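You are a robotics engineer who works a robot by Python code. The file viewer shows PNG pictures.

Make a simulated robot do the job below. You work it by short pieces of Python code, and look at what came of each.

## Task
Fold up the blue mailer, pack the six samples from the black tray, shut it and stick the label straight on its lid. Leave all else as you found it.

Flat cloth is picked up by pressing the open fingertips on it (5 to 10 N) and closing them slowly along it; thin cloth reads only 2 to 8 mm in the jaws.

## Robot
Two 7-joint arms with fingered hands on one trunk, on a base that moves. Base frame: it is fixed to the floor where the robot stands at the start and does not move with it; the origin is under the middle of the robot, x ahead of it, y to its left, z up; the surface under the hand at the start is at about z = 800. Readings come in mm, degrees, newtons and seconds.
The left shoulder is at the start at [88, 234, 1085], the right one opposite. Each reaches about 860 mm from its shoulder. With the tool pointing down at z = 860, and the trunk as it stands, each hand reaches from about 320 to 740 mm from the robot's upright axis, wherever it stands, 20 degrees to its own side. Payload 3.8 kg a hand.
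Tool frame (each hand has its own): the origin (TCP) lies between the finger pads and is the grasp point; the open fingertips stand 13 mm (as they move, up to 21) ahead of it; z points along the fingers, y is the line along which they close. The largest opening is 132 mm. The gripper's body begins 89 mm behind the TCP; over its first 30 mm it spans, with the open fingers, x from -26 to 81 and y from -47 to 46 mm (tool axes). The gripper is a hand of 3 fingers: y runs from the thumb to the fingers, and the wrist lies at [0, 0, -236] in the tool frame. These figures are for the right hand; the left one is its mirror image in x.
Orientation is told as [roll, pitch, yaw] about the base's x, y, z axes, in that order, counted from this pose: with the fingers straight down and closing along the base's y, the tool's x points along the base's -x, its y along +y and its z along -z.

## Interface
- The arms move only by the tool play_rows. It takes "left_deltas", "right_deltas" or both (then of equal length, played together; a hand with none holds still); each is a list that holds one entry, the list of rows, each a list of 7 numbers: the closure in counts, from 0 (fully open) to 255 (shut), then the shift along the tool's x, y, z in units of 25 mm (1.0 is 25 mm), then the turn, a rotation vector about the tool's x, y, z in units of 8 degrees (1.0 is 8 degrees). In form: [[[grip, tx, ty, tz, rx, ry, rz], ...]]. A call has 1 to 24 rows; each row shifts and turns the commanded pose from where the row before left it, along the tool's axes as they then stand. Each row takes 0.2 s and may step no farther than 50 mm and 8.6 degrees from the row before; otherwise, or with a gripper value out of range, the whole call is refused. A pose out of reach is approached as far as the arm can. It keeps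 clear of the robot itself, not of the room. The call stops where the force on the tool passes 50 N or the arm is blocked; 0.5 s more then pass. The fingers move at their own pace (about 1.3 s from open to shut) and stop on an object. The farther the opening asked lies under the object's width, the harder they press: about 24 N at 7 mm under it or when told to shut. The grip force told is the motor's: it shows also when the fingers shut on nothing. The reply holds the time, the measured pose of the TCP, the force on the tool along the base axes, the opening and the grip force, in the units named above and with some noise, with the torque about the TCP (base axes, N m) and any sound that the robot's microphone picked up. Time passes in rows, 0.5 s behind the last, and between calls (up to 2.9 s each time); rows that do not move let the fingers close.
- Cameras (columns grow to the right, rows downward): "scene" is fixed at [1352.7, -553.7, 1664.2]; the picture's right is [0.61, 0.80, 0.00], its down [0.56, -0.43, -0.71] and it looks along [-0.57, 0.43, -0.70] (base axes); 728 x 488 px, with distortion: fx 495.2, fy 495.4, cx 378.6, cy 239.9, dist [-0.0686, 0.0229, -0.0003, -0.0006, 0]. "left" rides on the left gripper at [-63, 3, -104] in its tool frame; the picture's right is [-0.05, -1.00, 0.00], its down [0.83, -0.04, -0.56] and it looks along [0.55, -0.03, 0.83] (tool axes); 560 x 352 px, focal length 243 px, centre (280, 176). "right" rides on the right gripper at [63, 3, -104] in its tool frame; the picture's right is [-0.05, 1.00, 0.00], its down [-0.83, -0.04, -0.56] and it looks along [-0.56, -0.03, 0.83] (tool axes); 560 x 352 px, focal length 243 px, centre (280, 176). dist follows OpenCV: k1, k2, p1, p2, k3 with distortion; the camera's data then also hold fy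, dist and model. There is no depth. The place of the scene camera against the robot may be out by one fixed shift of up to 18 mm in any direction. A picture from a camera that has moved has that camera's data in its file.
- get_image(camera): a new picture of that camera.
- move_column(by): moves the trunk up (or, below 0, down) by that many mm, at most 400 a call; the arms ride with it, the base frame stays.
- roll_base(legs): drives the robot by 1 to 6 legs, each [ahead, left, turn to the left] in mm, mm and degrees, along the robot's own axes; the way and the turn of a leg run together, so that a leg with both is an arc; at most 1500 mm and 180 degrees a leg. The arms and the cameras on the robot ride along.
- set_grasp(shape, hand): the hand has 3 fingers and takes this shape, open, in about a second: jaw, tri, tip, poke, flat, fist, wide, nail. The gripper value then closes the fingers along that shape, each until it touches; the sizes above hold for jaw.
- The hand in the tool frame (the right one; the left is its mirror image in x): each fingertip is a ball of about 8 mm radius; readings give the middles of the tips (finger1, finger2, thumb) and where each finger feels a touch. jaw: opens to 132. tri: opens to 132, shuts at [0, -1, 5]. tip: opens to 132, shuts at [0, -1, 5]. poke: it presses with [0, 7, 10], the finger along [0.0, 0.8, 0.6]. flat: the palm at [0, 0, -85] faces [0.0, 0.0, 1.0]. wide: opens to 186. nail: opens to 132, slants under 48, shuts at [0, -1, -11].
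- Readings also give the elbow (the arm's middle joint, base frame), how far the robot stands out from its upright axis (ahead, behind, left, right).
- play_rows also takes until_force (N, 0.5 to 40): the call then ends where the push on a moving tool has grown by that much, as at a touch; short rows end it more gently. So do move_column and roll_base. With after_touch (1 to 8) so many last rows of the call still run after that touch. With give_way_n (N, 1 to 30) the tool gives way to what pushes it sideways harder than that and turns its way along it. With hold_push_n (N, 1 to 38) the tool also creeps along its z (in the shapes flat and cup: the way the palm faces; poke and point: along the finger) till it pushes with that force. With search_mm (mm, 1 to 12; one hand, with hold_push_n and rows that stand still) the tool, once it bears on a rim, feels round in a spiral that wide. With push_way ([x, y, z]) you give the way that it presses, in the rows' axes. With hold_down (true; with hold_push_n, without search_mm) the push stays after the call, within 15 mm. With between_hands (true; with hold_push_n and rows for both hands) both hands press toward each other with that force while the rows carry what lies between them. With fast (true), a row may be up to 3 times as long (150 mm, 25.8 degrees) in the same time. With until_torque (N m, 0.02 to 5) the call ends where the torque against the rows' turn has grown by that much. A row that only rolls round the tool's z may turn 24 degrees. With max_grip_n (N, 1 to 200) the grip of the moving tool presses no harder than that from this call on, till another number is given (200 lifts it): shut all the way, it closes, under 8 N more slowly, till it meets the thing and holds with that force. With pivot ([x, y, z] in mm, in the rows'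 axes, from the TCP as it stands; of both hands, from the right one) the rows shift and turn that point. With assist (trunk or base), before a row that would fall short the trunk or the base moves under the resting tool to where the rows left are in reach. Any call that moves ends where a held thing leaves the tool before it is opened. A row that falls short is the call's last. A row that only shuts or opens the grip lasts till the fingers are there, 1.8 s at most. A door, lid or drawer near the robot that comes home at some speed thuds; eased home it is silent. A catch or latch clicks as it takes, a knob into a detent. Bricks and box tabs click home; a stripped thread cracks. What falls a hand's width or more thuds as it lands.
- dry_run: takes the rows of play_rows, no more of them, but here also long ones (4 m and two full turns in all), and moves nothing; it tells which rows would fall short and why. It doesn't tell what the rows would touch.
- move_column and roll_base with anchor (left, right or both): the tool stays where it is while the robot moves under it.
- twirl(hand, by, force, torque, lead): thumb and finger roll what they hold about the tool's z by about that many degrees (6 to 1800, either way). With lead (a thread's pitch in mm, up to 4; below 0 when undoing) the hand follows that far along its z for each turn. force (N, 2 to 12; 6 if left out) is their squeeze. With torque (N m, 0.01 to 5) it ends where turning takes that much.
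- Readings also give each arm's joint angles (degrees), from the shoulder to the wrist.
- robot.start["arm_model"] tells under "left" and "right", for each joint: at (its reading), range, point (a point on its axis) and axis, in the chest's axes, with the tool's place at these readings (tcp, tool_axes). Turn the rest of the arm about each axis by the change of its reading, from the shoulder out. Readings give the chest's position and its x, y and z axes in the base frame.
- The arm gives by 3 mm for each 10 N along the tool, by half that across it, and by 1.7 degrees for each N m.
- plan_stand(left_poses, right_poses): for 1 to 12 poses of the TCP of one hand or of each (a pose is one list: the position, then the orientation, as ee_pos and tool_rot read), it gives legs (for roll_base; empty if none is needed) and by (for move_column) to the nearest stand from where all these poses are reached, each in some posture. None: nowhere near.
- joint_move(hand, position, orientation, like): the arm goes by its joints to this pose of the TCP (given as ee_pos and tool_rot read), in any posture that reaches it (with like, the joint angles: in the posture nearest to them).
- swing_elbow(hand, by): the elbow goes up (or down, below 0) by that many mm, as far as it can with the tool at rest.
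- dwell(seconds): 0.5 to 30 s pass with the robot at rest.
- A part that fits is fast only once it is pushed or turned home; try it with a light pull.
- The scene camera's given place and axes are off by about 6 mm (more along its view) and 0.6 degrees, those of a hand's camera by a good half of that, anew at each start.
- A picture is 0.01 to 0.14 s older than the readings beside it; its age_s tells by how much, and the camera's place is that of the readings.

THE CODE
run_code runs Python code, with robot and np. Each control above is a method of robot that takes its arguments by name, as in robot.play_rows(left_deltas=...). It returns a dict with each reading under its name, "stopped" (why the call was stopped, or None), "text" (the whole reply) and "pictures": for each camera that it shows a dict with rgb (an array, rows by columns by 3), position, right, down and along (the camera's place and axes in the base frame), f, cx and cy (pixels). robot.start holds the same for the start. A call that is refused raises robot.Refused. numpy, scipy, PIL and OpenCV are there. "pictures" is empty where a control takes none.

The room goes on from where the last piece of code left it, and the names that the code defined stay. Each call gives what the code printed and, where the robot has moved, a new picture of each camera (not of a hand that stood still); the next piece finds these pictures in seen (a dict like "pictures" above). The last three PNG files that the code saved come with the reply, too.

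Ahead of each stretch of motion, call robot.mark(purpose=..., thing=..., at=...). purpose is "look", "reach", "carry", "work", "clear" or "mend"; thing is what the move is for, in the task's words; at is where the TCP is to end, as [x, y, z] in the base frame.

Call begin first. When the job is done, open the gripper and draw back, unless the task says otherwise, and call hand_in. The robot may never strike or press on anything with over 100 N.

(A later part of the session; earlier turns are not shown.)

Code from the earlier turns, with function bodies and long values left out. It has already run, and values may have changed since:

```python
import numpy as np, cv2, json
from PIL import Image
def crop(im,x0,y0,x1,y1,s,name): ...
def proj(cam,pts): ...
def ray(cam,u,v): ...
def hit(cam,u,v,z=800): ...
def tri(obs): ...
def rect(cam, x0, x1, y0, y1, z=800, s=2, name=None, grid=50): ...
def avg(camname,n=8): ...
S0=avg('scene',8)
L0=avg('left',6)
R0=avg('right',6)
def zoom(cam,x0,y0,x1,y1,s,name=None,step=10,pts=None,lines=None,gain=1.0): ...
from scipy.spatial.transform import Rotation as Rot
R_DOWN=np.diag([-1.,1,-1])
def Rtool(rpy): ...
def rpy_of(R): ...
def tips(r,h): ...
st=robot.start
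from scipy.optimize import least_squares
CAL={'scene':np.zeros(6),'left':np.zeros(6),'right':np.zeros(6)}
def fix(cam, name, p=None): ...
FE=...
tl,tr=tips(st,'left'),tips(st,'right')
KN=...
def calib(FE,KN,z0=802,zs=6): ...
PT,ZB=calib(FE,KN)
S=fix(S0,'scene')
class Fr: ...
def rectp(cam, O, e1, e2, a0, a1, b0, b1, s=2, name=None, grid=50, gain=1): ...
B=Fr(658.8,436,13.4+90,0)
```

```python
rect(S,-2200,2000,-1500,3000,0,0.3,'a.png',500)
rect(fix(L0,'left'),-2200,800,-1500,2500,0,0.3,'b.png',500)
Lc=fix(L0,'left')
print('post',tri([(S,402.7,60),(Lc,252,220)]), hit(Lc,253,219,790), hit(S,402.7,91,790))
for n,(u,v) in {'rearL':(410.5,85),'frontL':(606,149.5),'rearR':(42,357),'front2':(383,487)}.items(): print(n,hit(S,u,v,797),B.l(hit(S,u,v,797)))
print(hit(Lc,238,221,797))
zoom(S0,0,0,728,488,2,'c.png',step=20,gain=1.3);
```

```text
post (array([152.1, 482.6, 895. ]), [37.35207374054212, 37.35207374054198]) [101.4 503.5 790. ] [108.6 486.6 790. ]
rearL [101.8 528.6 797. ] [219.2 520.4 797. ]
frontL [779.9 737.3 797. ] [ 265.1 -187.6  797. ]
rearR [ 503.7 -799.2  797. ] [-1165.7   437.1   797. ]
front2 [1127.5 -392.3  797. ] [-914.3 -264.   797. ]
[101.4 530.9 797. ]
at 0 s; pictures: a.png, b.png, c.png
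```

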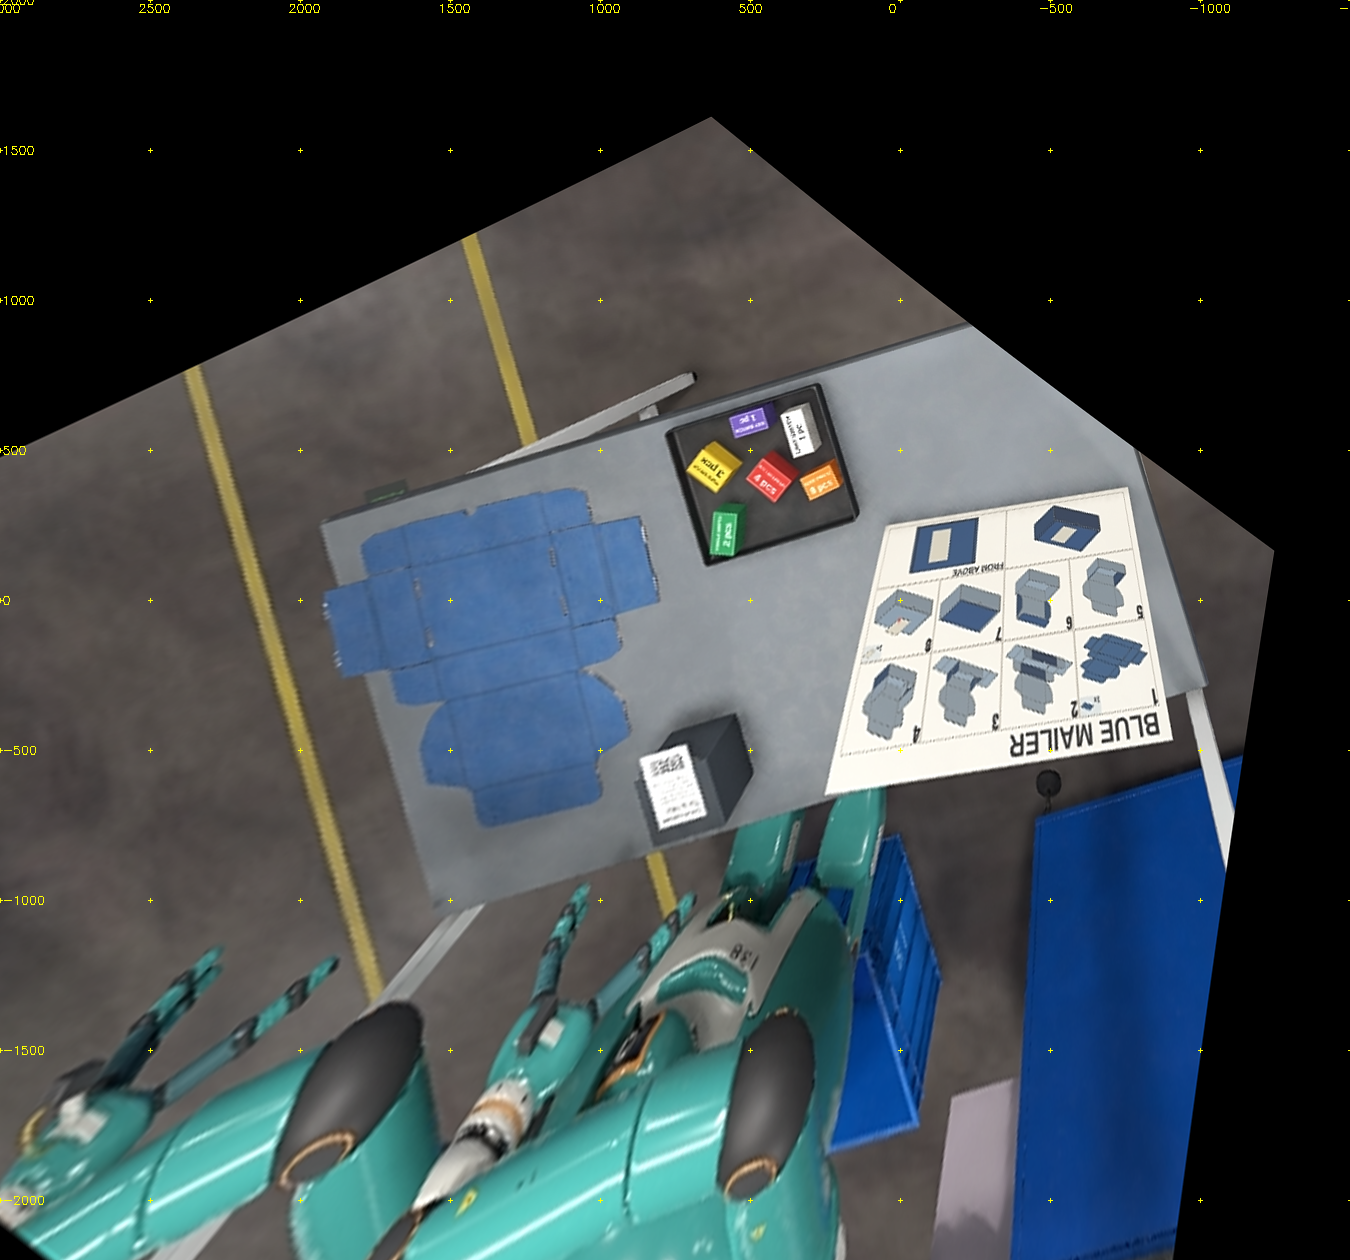

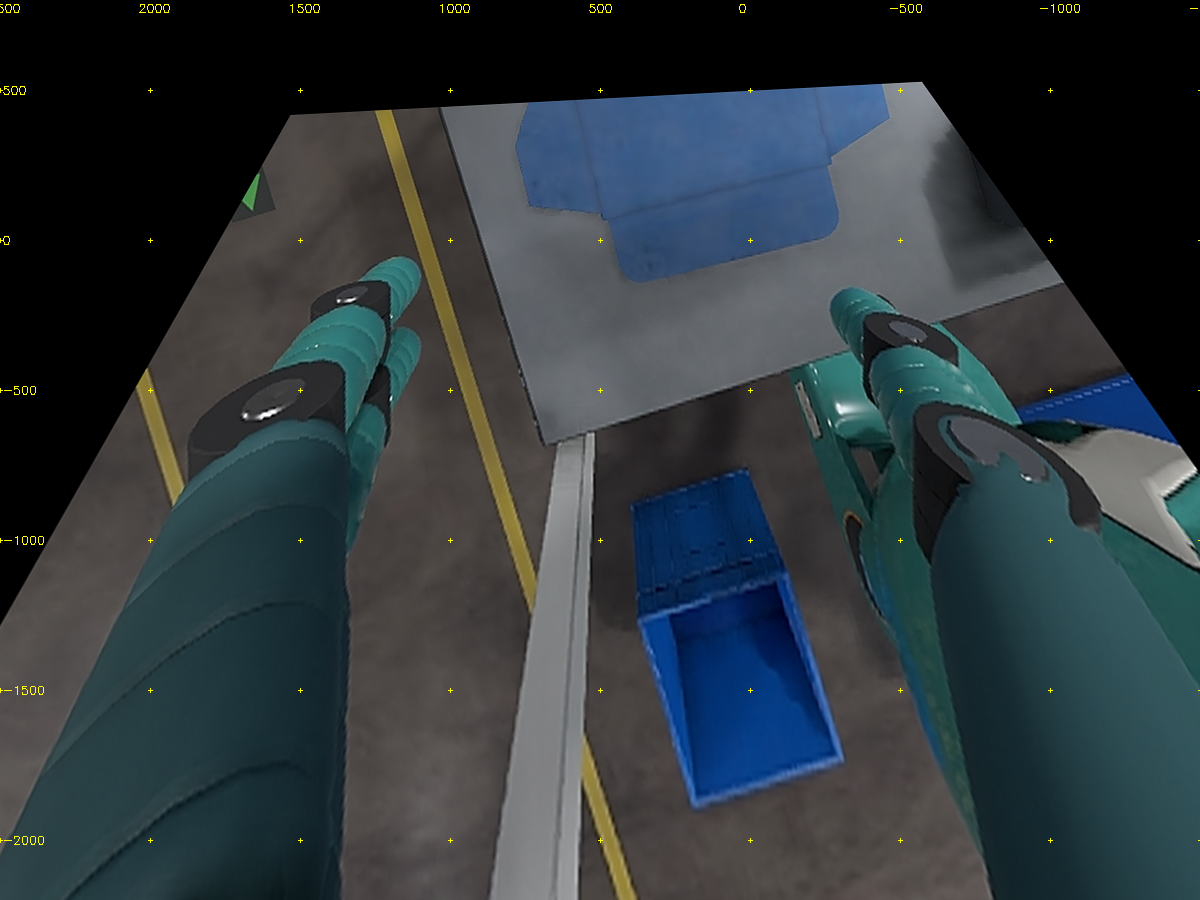

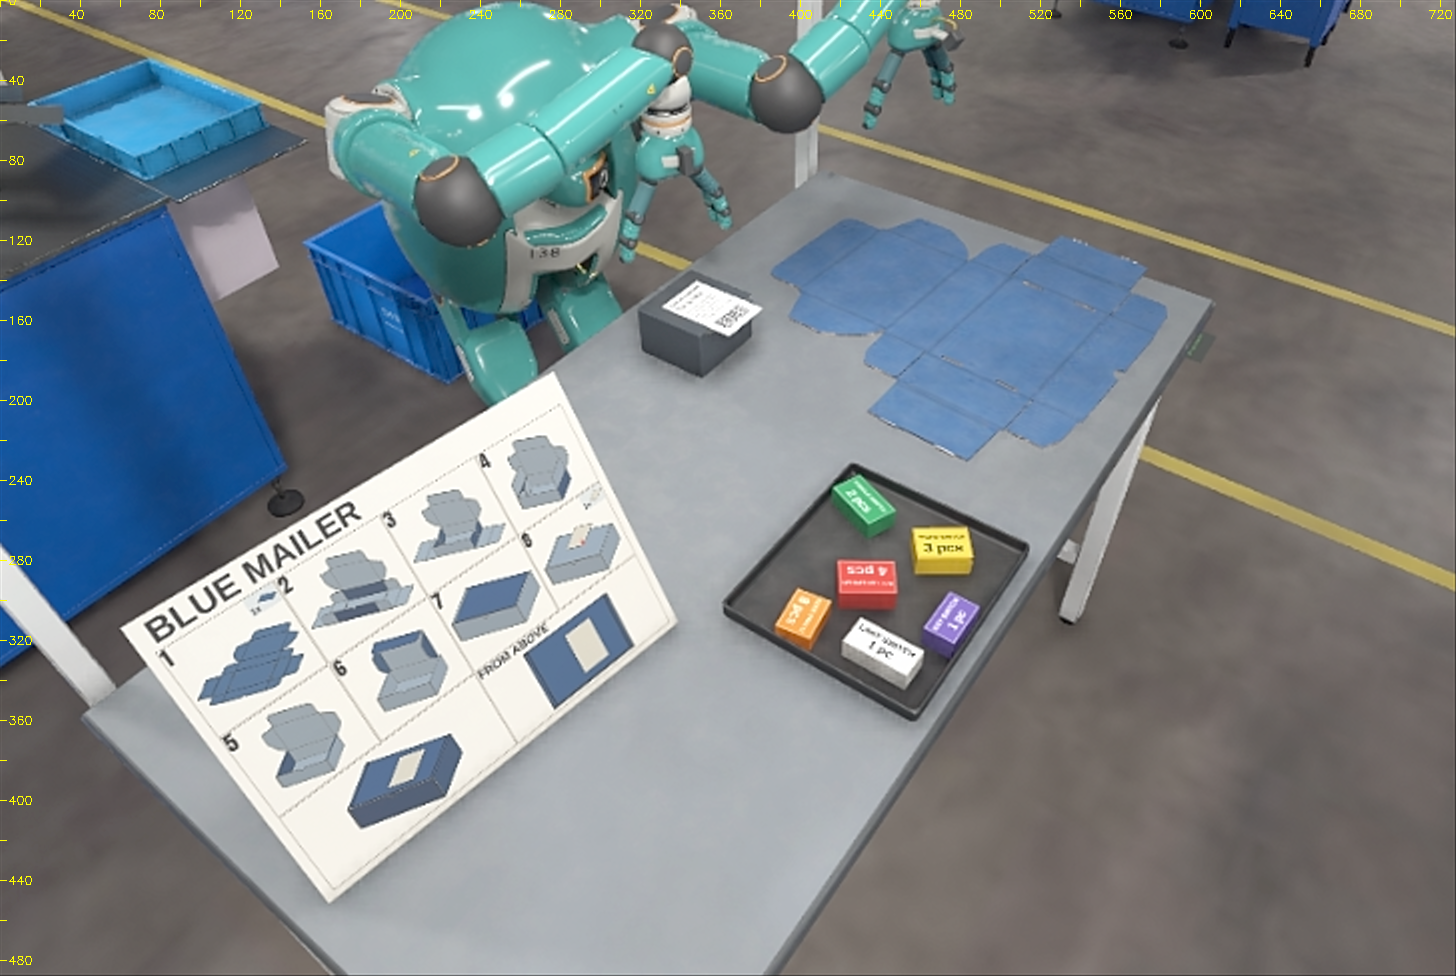

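```python
for z in (700,800,900): print(z,hit(S,153,70,z),hit(S,82,100,z),hit(S,139,133,z-200))
print('cab',hit(S,143,234,80),hit(S,142,251,0))
print('crate',hit(S,224,190,0),hit(Lc,283,243,0),hit(Lc,340,235,0))
print('post',hit(Lc,243,220,797),hit(Lc,263,217,797))
print('leg',hit(S,534,310,0))
print('far',hit(S,529,7,0),hit(S,589,21,0),hit(S,654,32,0))
Rc=fix(R0,'right')
print([hit(Rc,u,v,0) for u,v in [(350,333),(407,322),(300,345)]])
zoom(R0,240,290,440,352,7,'a.png',gain=1.8)
try:
    print(robot.plan_stand(left_poses=[list(B.w([-150,0,830]))+[0,0,193.4],list(B.w([-150,200,830]))+[0,0,193.4],list(B.w([-50,-150,830]))+[0,0,193.4]],right_poses=[list(B.w([150,0,830]))+[0,0,193.4],list(B.w([150,200,830]))+[0,0,193.4],list(B.w([50,-150,830]))+[0,0,193.4]]))
except Exception as e: print(e)
```

```text
700 [-860.1 -123.3  700. ] [-790.5 -442.1  700. ] [-751.6 -289.1  500. ]
800 [-629.3 -168.9  800. ] [-566.9 -454.6  800. ] [-569.9 -312.6  600. ]
900 [-398.5 -214.6  900. ] [-343.3 -467.   900. ] [-388.3 -336.1  700. ]
cab [-627.7 -458.6   80. ] [-614.6 -496.2    0. ]
crate [-791.5   11.5    0. ] [-869.3  383.5    0. ] [-769.6   10.4    0. ]
post [104.5 521.4 797. ] [114.2 484.2 797. ]
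leg [748.6 690.5  -0. ]
far [-1537.2  3372.3     0. ] [-996.5 3534.6   -0. ] [-516.9 3784.     0. ]
[array([2829. ,  575.8,    0. ]), array([2652.6, 1063.1,    0. ]), array([3050.9,  105.6,    0. ])]
{'stopped': None, 'text': 'legs: None\nby: None', 'legs': None, 'by': None, 'pictures': {}}
at 0 s; pictures: scene, a.png
```

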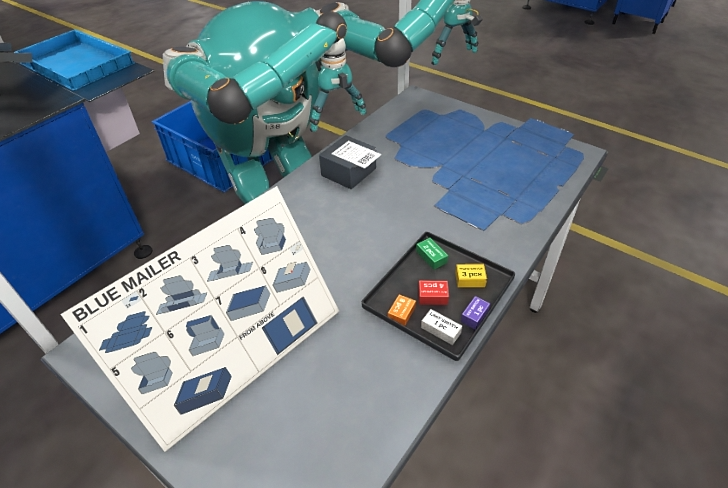

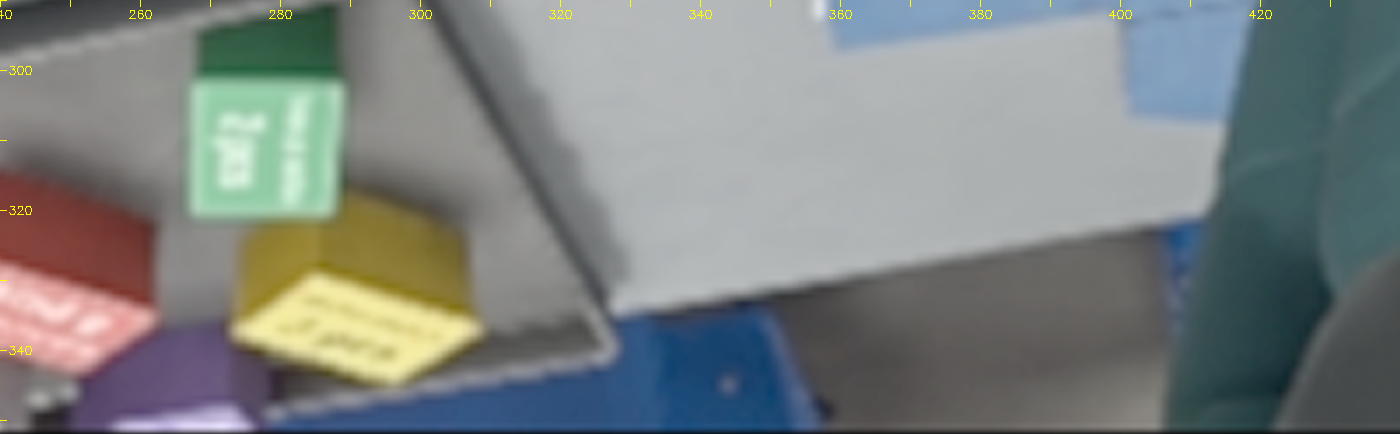

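```python
T=Fr(0,0,16.7)
LAST=dict(robot.start)
def upd(r,show=True):
    global LAST
    LAST.update({k:v for k,v in r.items() if k!='pictures'})
    if show: rep(r)
    return r
def rep(r):
    s=''
    for h in ('left','right'):
        if h+'_ee_pos' in r:
            s+=f"{h[0].upper()}: B{B.l(r[h+'_ee_pos'])} rot{r[h+'_tool_rot']} F_B{np.array(r[h+'_contact_force'])@B.R} T{r.get(h+'_torque')} w{r[h+'_gripper_width']} f{r[h+'_finger_force']}\n"
    known=set()
    extra=[l for l in r['text'].split('\n') if not any(l.startswith(k) for k in ('clock','left_ee','left_tool','left_contact_force:','left_torque','left_gripper','left_finger_f','left_shape','left_fingertips','left_joint','left_elbow','right_ee','right_tool','right_contact_force:','right_torque','right_gripper','right_finger_f','right_shape','right_fingertips','right_joint','right_elbow','trunk travel','robot x','stands out','chest'))]
    print(s+'t',r.get('clock'),'stopped',r['stopped'],extra)
def legs_to(wps,cur=None):
    x,y,h=cur if cur is not None else LAST['robot x, y, heading']
    out=[]
    for X,Y,Hh in wps:
        ph=np.radians((Hh-h+180)%360-180); c,s=np.cos(np.radians(h)),np.sin(np.radians(h))
        d=np.array([[c,s],[-s,c]])@np.array([X-x,Y-y])
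        V=np.eye(2) if abs(ph)<1e-4 else np.array([[np.sin(ph),-(1-np.cos(ph))],[1-np.cos(ph),np.sin(ph)]])/ph
        a=np.linalg.solve(V,d); out.append([float(a[0]),float(a[1]),float(np.degrees(ph))]); x,y,h=X,Y,Hh
    return out
def Tw(t,n,h): p=T.w([t,n,0]); return (p[0],p[1],16.7+h)
lg=legs_to([Tw(-310,-200,0)]); print(lg)
robot.mark(purpose='reach',thing='blue mailer (drive round the table to its front)',at=[float(v) for v in B.w([100,-150,970])])
r=upd(robot.roll_base(legs=lg)); print(r['text']); print(T.l(list(r['robot x, y, heading'][:2])+[0]))
```

```text
[[-276.842517279435, -241.08451512898827, 16.69999999999999]]
L: B[  -0.7  698.2 1027.8] rot[-0.1, 0.0, 16.7] F_B[-0.5  0.4 -0.2] T[-0.01, 0.01, 0.01] w131.8 f0.1
R: B[-420.   669.3  971.7] rot[0.0, 0.0, 16.6] F_B[ 0.3 -0.5  0.6] T[-0.04, 0.01, -0.01] w131.9 f0.0
t 2.9 stopped None []
clock: 2.9
left_ee_pos: [-20.2, 273.5, 1027.8]
left_tool_rot: [-0.1, 0.0, 16.7]
left_contact_force: [-0.3, -0.6, -0.2]
left_torque: [-0.01, 0.01, 0.01]
left_gripper_width: 131.8
left_finger_force: 0.1
left_shape: jaw
left_fingertips: [[-11.8, 74.3, 5.1], [11.9, 73.7, 4.1], [0.5, -74.9, 4.0]]
left_joint angles: [123.9, 16.2, 76.0, 110.5, -106.9, -115.2, -15.3]
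left_elbow: [95.7, 34.0, 1134.7]
right_ee_pos: [105.1, -127.7, 971.7]
right_tool_rot: [0.0, 0.0, 16.6]
right_contact_force: [0.4, 0.4, 0.6]
right_torque: [-0.04, 0.01, -0.01]
right_gripper_width: 131.9
right_finger_force: 0.0
right_shape: jaw
right_fingertips: [[12.1, 73.5, 5.1], [-12.3, 74.3, 5.4], [0.2, -74.2, 3.4]]
right_joint angles: [121.7, 33.4, -60.2, 107.6, 102.6, -102.7, 13.4]
right_elbow: [223.4, -393.2, 1136.9]
trunk travel left (down, up): [-375.0, 107.0]
robot x, y, heading: [-235.6, -277.1, 16.7]
stands out: [471.0, 280.0, 548.0, 315.0]
chest position: [-196.2, -265.1, 1074.7]
chest axes: [[0.8548, 0.2572, -0.4507], [-0.2883, 0.9575, -0.0003], [0.4314, 0.1302, 0.8927]]
[-305.3 -197.7    0. ]
at 3 s; pictures: scene, right, left
```

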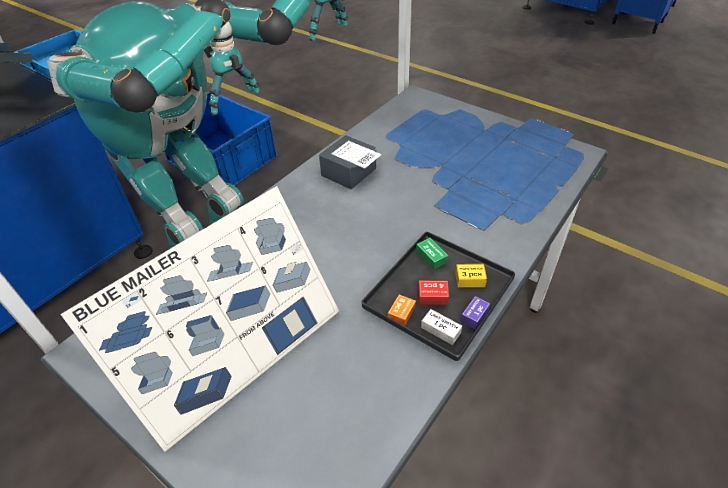

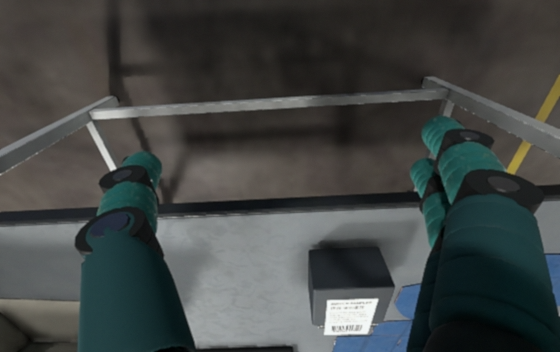

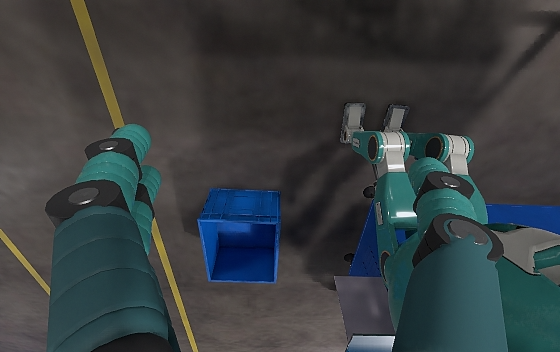

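```python
OBS=[]  # saved views
def save(tag):
    d={k:dict(v) for k,v in seen.items()}; OBS.append((tag,dict(LAST),d)); return d
save('back')
lg=legs_to([Tw(-345,830,0),Tw(520,1130,-85)]); print(lg)
r=upd(robot.roll_base(legs=lg)); print(r['robot x, y, heading'],T.l(list(r['robot x, y, heading'][:2])+[0]))
```

```text
[[-39.70942016408867, 1027.7104748450445, 0.0], [477.6831557778157, 884.4749791223668, -85.0]]
L: B[ 586.7 -222.9 1029.2] rot[0.0, 0.0, -68.7] F_B[ 0.3 -0.5  0. ] T[0.0, -0.02, 0.01] w131.8 f0.0
R: B[524.  191.7 971.3] rot[0.0, -0.1, -68.6] F_B[-0.9 -0.2  0.5] T[-0.02, -0.04, 0.0] w131.9 f0.1
t 20.0 stopped None ['cut short: leg 2']
[172.8, 1223.0, -68.2] [ 517.  1121.8    0. ]
at 20 s; pictures: scene, right, left
```

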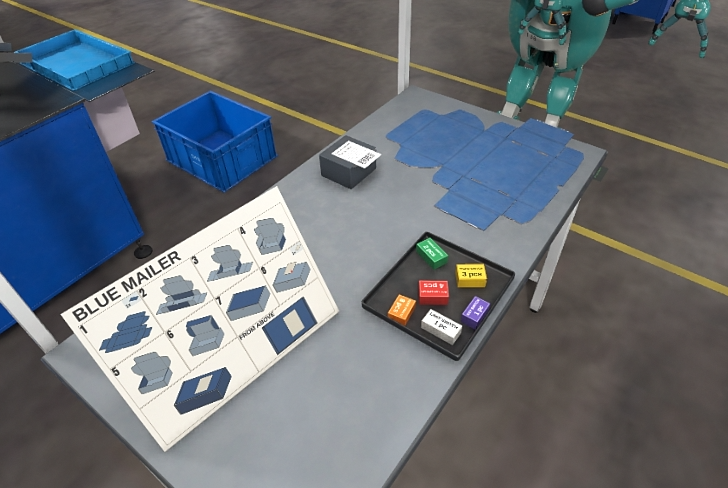

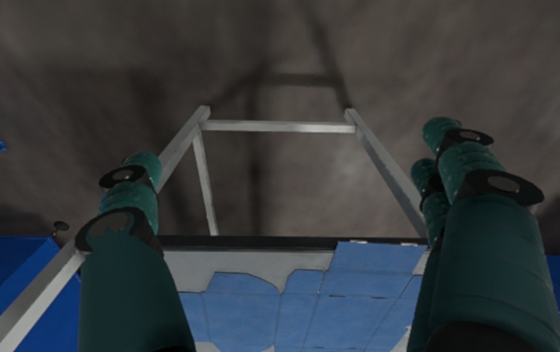

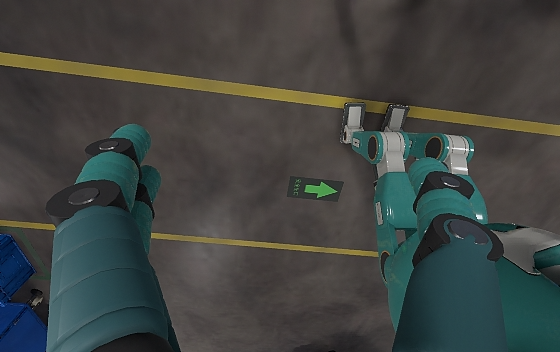

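```python
d=save('end')
R1=avg('right',5);L1=avg('left',3)
a=rectp(fix(L1,'left'),[0,0,0],T.v([0,-1,0]),T.v([1,0,0]),-2200,800,0,2600,0.25,grid=500)
b=rectp(fix(R1,'right'),[0,0,0],T.v([0,-1,0]),T.v([1,0,0]),-2200,800,0,2600,0.25,grid=500)
Image.fromarray(np.hstack([a,b])).save('a.png')
zoom(R1,160,220,450,352,5,'b.png',gain=1.3)
rectp(fix(R1,'right'),B.w([0,0,ZB]),B.v([1,0,0]),B.v([0,1,0]),-100,320,-220,420,2,'c.png');
```

```text
at 20 s; pictures: a.png, b.png, c.png
```

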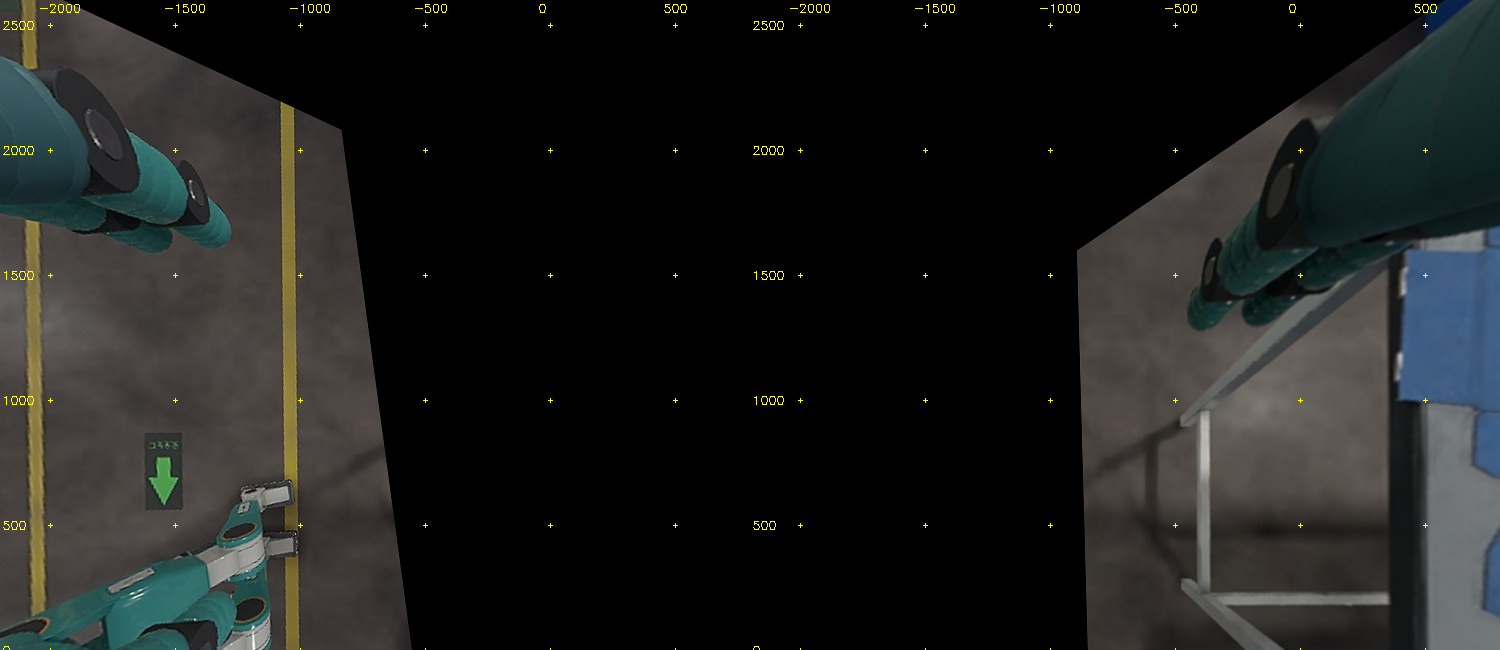

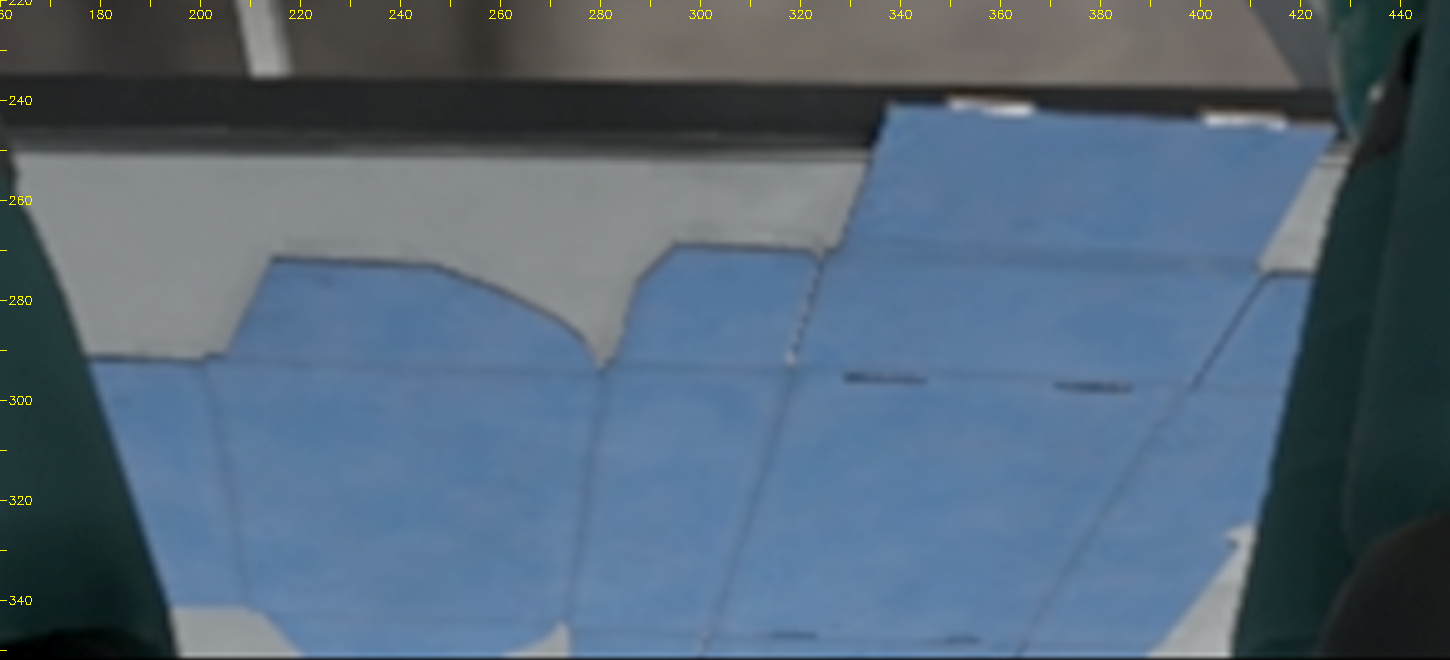

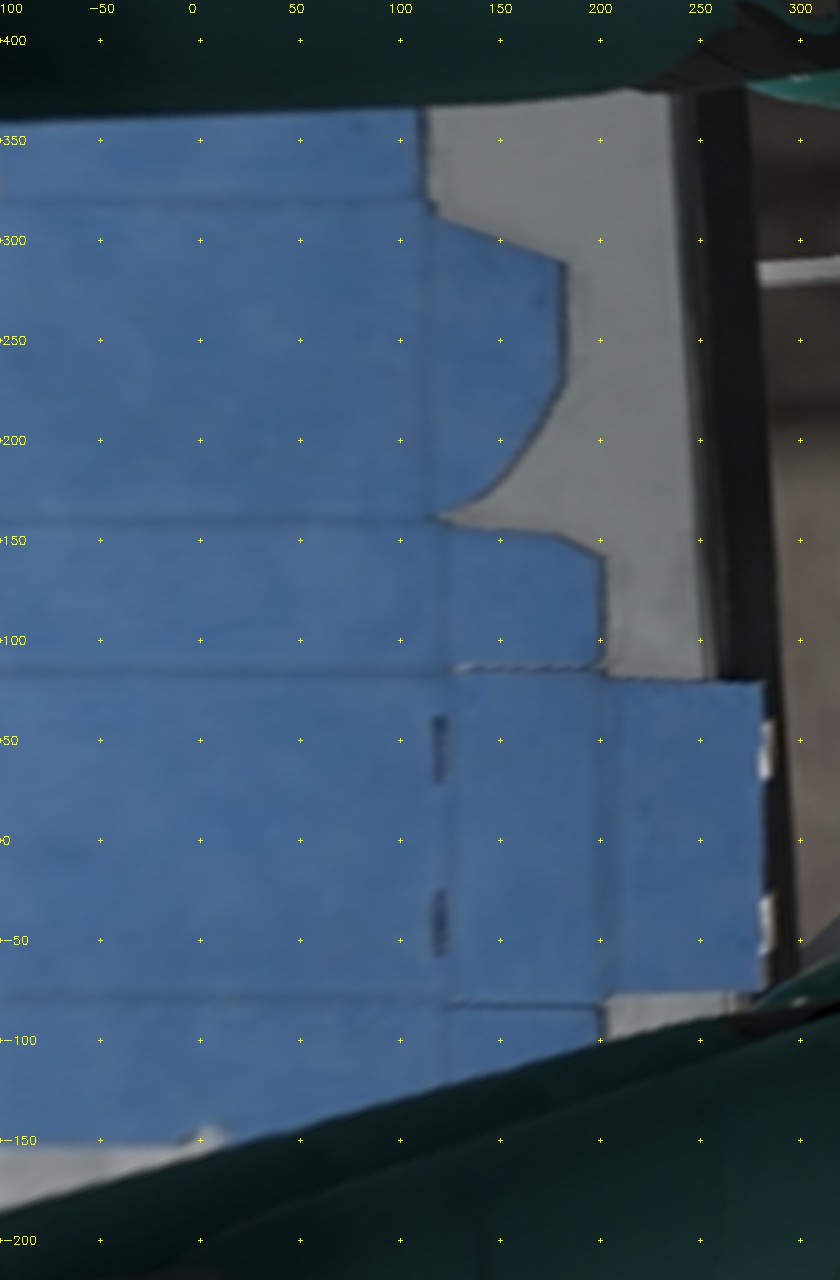

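```python
AM=robot.start['arm_model']
def rv(ax,a):
    K=np.array([[0,-ax[2],ax[1]],[ax[2],0,-ax[0]],[-ax[1],ax[0],0]]); return np.eye(3)+np.sin(a)*K+(1-np.cos(a))*K@K
ARM={}
for h in ('left','right'):
    m=AM[h]; ax=np.array(m['axis']); ax/=np.linalg.norm(ax,axis=1)[:,None]
    U,_,Vt=np.linalg.svd(np.array(m['tool_axes']).T)
    ARM[h]=dict(q0=np.radians(m['at']),pt=np.array(m['point']),ax=ax,tcp=np.array(m['tcp']),R=U@Vt,lim=np.radians(m['range']))
def fk(h,q):
    a=ARM[h];R=np.eye(3);t=np.zeros(3);P=[];A=[]
    for i in range(7):
        P.append(R@a['pt'][i]+t);A.append(R@a['ax'][i])
        Ri=rv(a['ax'][i],q[i]-a['q0'][i]); t=t+R@(a['pt'][i]-Ri@a['pt'][i]); R=R@Ri
    return R@a['tcp']+t,R@a['R'],np.array(P),np.array(A)
def chest_now(r=None):
    r=r or LAST; U,_,Vt=np.linalg.svd(np.array(r['chest axes']).T); return np.array(r['chest position']),U@Vt
def chest_at(x,y,hd,dz=0):
    Rz=Rot.from_euler('z',hd,degrees=True).as_matrix()
    return np.array([x,y,0])+Rz@np.array([41.8,0,1074.3+dz]),Rz@Rot.from_euler('y',26.8,degrees=True).as_matrix()
def ik(h,p,R,q,ch,it=60,center=0.05):
    c,C=ch;p=C.T@(p-c);R=C.T@R;q=q.copy();lim=ARM[h]['lim'];mid=lim.mean(1);hw=(lim[:,1]-lim[:,0])/2
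    for k in range(it):
        x,X,P,A=fk(h,q)
        e=np.concatenate([(p-x)/200,Rot.from_matrix(R@X.T).as_rotvec()])
        J=np.vstack([np.cross(A,x-P).T/200,A.T])
        Ji=J.T@np.linalg.inv(J@J.T+1e-3*np.eye(6))
        g=-((q-mid)/hw)**5*center*(k<it-10)*4
        dq=Ji@e+(np.eye(7)-Ji@J)@g
        n=np.abs(dq).max()
        if n>0.3:dq*=0.3/n
        q=np.clip(q+dq,lim[:,0],lim[:,1])
        if n<2e-4 and k>2:break
    x,X,P,A=fk(h,q)
    return q,np.linalg.norm(p-x),np.degrees(Rot.from_matrix(R@X.T).magnitude()),P@C.T+c
for h in ('left','right'):
    x,X,Pp,A=fk(h,np.radians(LAST[h+'_joint angles']));c,C=chest_now()
    print(h,C@x+c,LAST[h+'_ee_pos'],rpy_of(C@X),(Pp@C.T+c)[3],LAST[h+'_elbow'],np.linalg.norm(Pp[3]-Pp[1]),np.linalg.norm(Pp[5]-Pp[3]))
def ori(z,y,F=None):
    F=F or B
    z=np.array(z,float);z/=np.linalg.norm(z);y=np.array(y,float);y-=z*(y@z);y/=np.linalg.norm(y)
    return F.R@np.stack([np.cross(y,z),y,z],1)
sd=lambda a:np.sin(np.radians(a));cd=lambda a:np.cos(np.radians(a))
B2=Fr(*B.w([90,-75,0])[:2],B.th,800)
QN={'right':np.radians([60,30,-30,100,60,-50,0]),'left':np.radians([60,30,30,100,-60,-50,0])}
def seqs():
    S_={}
    S_['Lhold']=('left',[(B2.w([48+dx,-20+dy,10]),ori([0,cd(35),-sd(35)],[1,0,0],B2)) for dx,dy in[(-90,75),(0,0)]])
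    S_['Rlid']=('right',[(B2.w([165-min(t,30),81+175*cd(t),175*sd(t)]),ori([-1,0,0],[0,sd(t),-cd(t)],B2)) for t in range(0,131,26)])
    S_['Rhold']=('right',[(B2.w([40,25,10]),ori([-0.6,0,-0.8],[0,-1,0],B2))])
    S_['Lfront']=('left',[(B2.w([30,-81-60*cd(t),60*sd(t)]),ori([0,cd(t/3),-sd(t/3)],[1,0,0],B2)) for t in range(0,131,43)])
    S_['Lhold2']=('left',[(B2.w([-40,0,10]),ori([0,0.3,-1],[1,0,0],B2))])
    S_['Rears']=('right',[(B2.w([x,0,40]),ori([-1,0,-0.1],[0,-1,0],B2)) for x in(200,100)])
    S_['Rside']=('right',[(B2.w([126+135*cd(t),0,135*sd(t)]),ori([-cd(t*.6),0,-sd(t*.6)],[-1,0,1],B2)) for t in(0,45,90)]+[(B2.w([120,0,30]),ori([0,0,-1],[-1,0,0],B2))])
    return S_
def evalstand(X,Y,hd,S_,dz=0):
    p=B.w([X,Y,0]);ch=chest_at(p[0],p[1],B.th+hd,dz);F=Fr(p[0],p[1],B.th+hd)
    print('stand',X,Y,hd)
    for k,(h,ps) in S_.items():
        q=QN[h]
        for i,(pp,R) in enumerate(ps):
            q,e,a,Pj=ik(h,pp,R,q,ch,100)
            if i in(0,len(ps)-1) or e>2 or a>1: print('  ',k,i,np.degrees(q).round(),'err %.0f %.0f'%(e,a),'elb',F.l(Pj[3]).round(),'wr',F.l(Pj[5]).round())
for s_ in [(720,-50,180),(680,-200,165),(600,-380,140)]: evalstand(*s_,seqs())
```

```text
left [ 738.9 1058.8 1028.3] [739.7, 1058.4, 1029.2] [ -0.1   0.  -68.6] [ 509.1  922.7 1130.4] [511.1, 923.6, 1131.6] 323.77748774033614 299.0882999336613
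right [350.1 900.8 971.3] [350.9, 901.3, 971.3] [  0.    0.  -68.7] [  96.   760.  1135.7] [95.5, 761.0, 1138.0] 323.6956611310647 299.0896859595201
stand 720 -50 180
   Lhold 0 [100.  33. -72.  40. -41.  61.   7.] err 0 0 elb [ 401.  276. 1005.] wr [672. 164. 946.]
   Lhold 1 [ 87.  57. -66.  80. -49.  50.  19.] err 0 0 elb [ 347.  415. 1001.] wr [582. 239. 946.]
   Rlid 0 [  5.  33. -22. 131. 117.  38.  80.] err 0 0 elb [ -13. -407.  795.] wr [ 229. -231.  800.]
   Rlid 2 [ 29.  29. -28. 144. 142.  67.  -5.] err 14 2 elb [ 121. -370.  770.] wr [ 265. -163.  931.]
   Rlid 5 [ 44.  -3. -50. 117. 116.  75. -83.] err 0 0 elb [ 168. -171.  762.] wr [259.  57. 934.]
   Rhold 0 [109.  39. -85. 102.  48. -79.   5.] err 0 0 elb [ 407. -290. 1062.] wr [448.  -0. 999.]
   Lfront 0 [ 70.  44. -39.  38. -27.  88. -18.] err 0 0 elb [321. 387. 906.] wr [600. 402. 800.]
   Lfront 3 [ 94.  59. -67.  79. -55.  58.  27.] err 0 0 elb [ 356.  412. 1036.] wr [ 600.  241. 1008.]
   Lhold2 0 [121.  -9. 106.  42. -71. -88. 171.] err 0 0 elb [ 372.   79. 1058.] wr [ 670.   93. 1036.]
   Rears 0 [ 27.   3. -57. 121. -72. -71. -34.] err 0 0 elb [  77. -221.  740.] wr [195.  25. 863.]
   Rears 1 [ 42.   6. -48. 111. -58. -71. -31.] err 0 0 elb [ 171. -225.  755.] wr [295.  25. 863.]
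   Rside 0 [ 16.   6. -63. 115. -91. -67.  72.] err 0 0 elb [  16. -245.  743.] wr [133.  25. 800.]
   Rside 2 [  71.  -23.  -10.  114.  -41. -115.    8.] err 43 8 elb [245. -52. 859.] wr [ 375.   14. 1121.]
   Rside 3 [  85.  -23.   25.   87.  -45. -115.    1.] err 122 17 elb [289. -47. 907.] wr [ 533.  -35. 1080.]
stand 680 -200 165
   Lhold 0 [104.  49. -90.  71. -33.  30.  21.] err 0 0 elb [ 388.  354. 1047.] wr [607. 177. 946.]
   Lhold 1 [ 92.  67. -80. 103. -61.  23.  45.] err 0 0 elb [ 328.  450. 1042.] wr [501. 226. 946.]
   Rlid 0 [  9.  51. -17. 122. 115.  23. 103.] err 0 0 elb [  36. -484.  850.] wr [ 281. -319.  800.]
   Rlid 3 [ 51.  56. -43. 144. 156.  73.  -8.] err 35 5 elb [ 233. -463.  889.] wr [ 294. -179.  959.]
   Rlid 4 [ 42.  22. -39. 144. 148.  72. -64.] err 4 1 elb [ 188. -314.  769.] wr [ 256. -100.  968.]
   Rlid 5 [ 40.  11. -49. 135. 133.  68. -87.] err 0 0 elb [ 160. -258.  752.] wr [235. -34. 934.]
   Rhold 0 [102.  45. -78. 110.  44. -75. -10.] err 0 0 elb [ 394. -333. 1037.] wr [433. -39. 999.]
   Lfront 0 [ 39.  47. -13.  83. -42.  60.  -4.] err 0 0 elb [185. 447. 840.] wr [476. 389. 800.]
   Lfront 3 [ 86.  67. -61. 102. -76.  44.  59.] err 0 0 elb [ 320.  457. 1029.] wr [ 517.  233. 1008.]
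   Lhold2 0 [ 103.   40.  -67.   66.   90.  -75. -118.] err 0 0 elb [ 401.  308. 1039.] wr [ 623.  108. 1036.]
   Rears 0 [ 21.  21. -52. 137. -56. -58. -38.] err 0 0 elb [  57. -328.  751.] wr [182. -81. 863.]
   Rears 1 [ 35.  17. -44. 124. -43. -56. -39.] err 0 0 elb [ 140. -295.  751.] wr [279. -55. 863.]
   Rside 0 [-22.  -7. -34. 130. -41.   2.  16.] err 0 0 elb [-162. -183.  836.] wr [122. -97. 800.]
   Rside 1 [ 22.  -8. -45. 144. -37. -90.   6.] err 54 8 elb [  46. -168.  749.] wr [201. -52. 977.]
   Rside 2 [  67.  -23.   -5.  126.  -37. -115.  -13.] err 64 13 elb [237. -58. 848.] wr [ 353.  -50. 1123.]
   Rside 3 [  82.  -23.   27.   99.  -56. -115.  -26.] err 174 24 elb [284. -51. 897.] wr [ 507.  -83. 1093.]
stand 600 -380 140
   Lhold 0 [ 84.  62. -66.  95.  73. -25. -85.] err 0 0 elb [ 329.  441. 1004.] wr [530. 227. 946.]
   Lhold 1 [ 68.  70. -56. 122.  44. -33. -58.] err 0 0 elb [271. 488. 983.] wr [413. 227. 946.]
   Rlid 0 [ 33.  23.  11.  93.  96. -41. 108.] err 0 0 elb [ 147. -352.  768.] wr [ 444. -360.  800.]
   Rlid 5 [ 33.  18. -30. 139.   1. -45.  65.] err 0 0 elb [ 135. -308.  753.] wr [ 282. -120.  934.]
   Rhold 0 [ 95.  42. -68. 104.  51. -64. -44.] err 0 0 elb [ 387. -331.  998.] wr [464. -42. 999.]
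   Lfront 0 [ 11.  44.  -5. 114. -50.  27.  -2.] err 0 0 elb [ 40. 462. 827.] wr [321. 364. 800.]
   Lfront 3 [ 89.  79. -71. 124.  62. -34. -61.] err 0 0 elb [ 282.  495. 1072.] wr [ 425.  240. 1008.]
   Lhold2 0 [ 98.  55. -67.  87.  84. -72. -87.] err 0 0 elb [ 370.  391. 1046.] wr [ 574.  172. 1036.]
   Rears 0 [ 28.  46. -40. 138. -22. -32. -36.] err 0 0 elb [ 120. -449.  819.] wr [ 253. -186.  863.]
   Rears 1 [ 44.  36. -44. 124. -16. -35. -39.] err 0 0 elb [ 202. -385.  803.] wr [ 330. -121.  863.]
   Rside 0 [  2.  34. -25. 133.  18.  -5.  -2.] err 0 0 elb [ -29. -411.  803.] wr [ 206. -225.  800.]
   Rside 1 [ 39.  38. -23. 144.  23. -79.  27.] err 77 11 elb [ 182. -404.  806.] wr [ 298. -185.  973.]
   Rside 3 [118.  37. -83.  91.  95. -82.  39.] err 0 0 elb [ 410. -267. 1105.] wr [ 495.   17. 1066.]
at 20 s; pictures: none, as the robot has not moved
```

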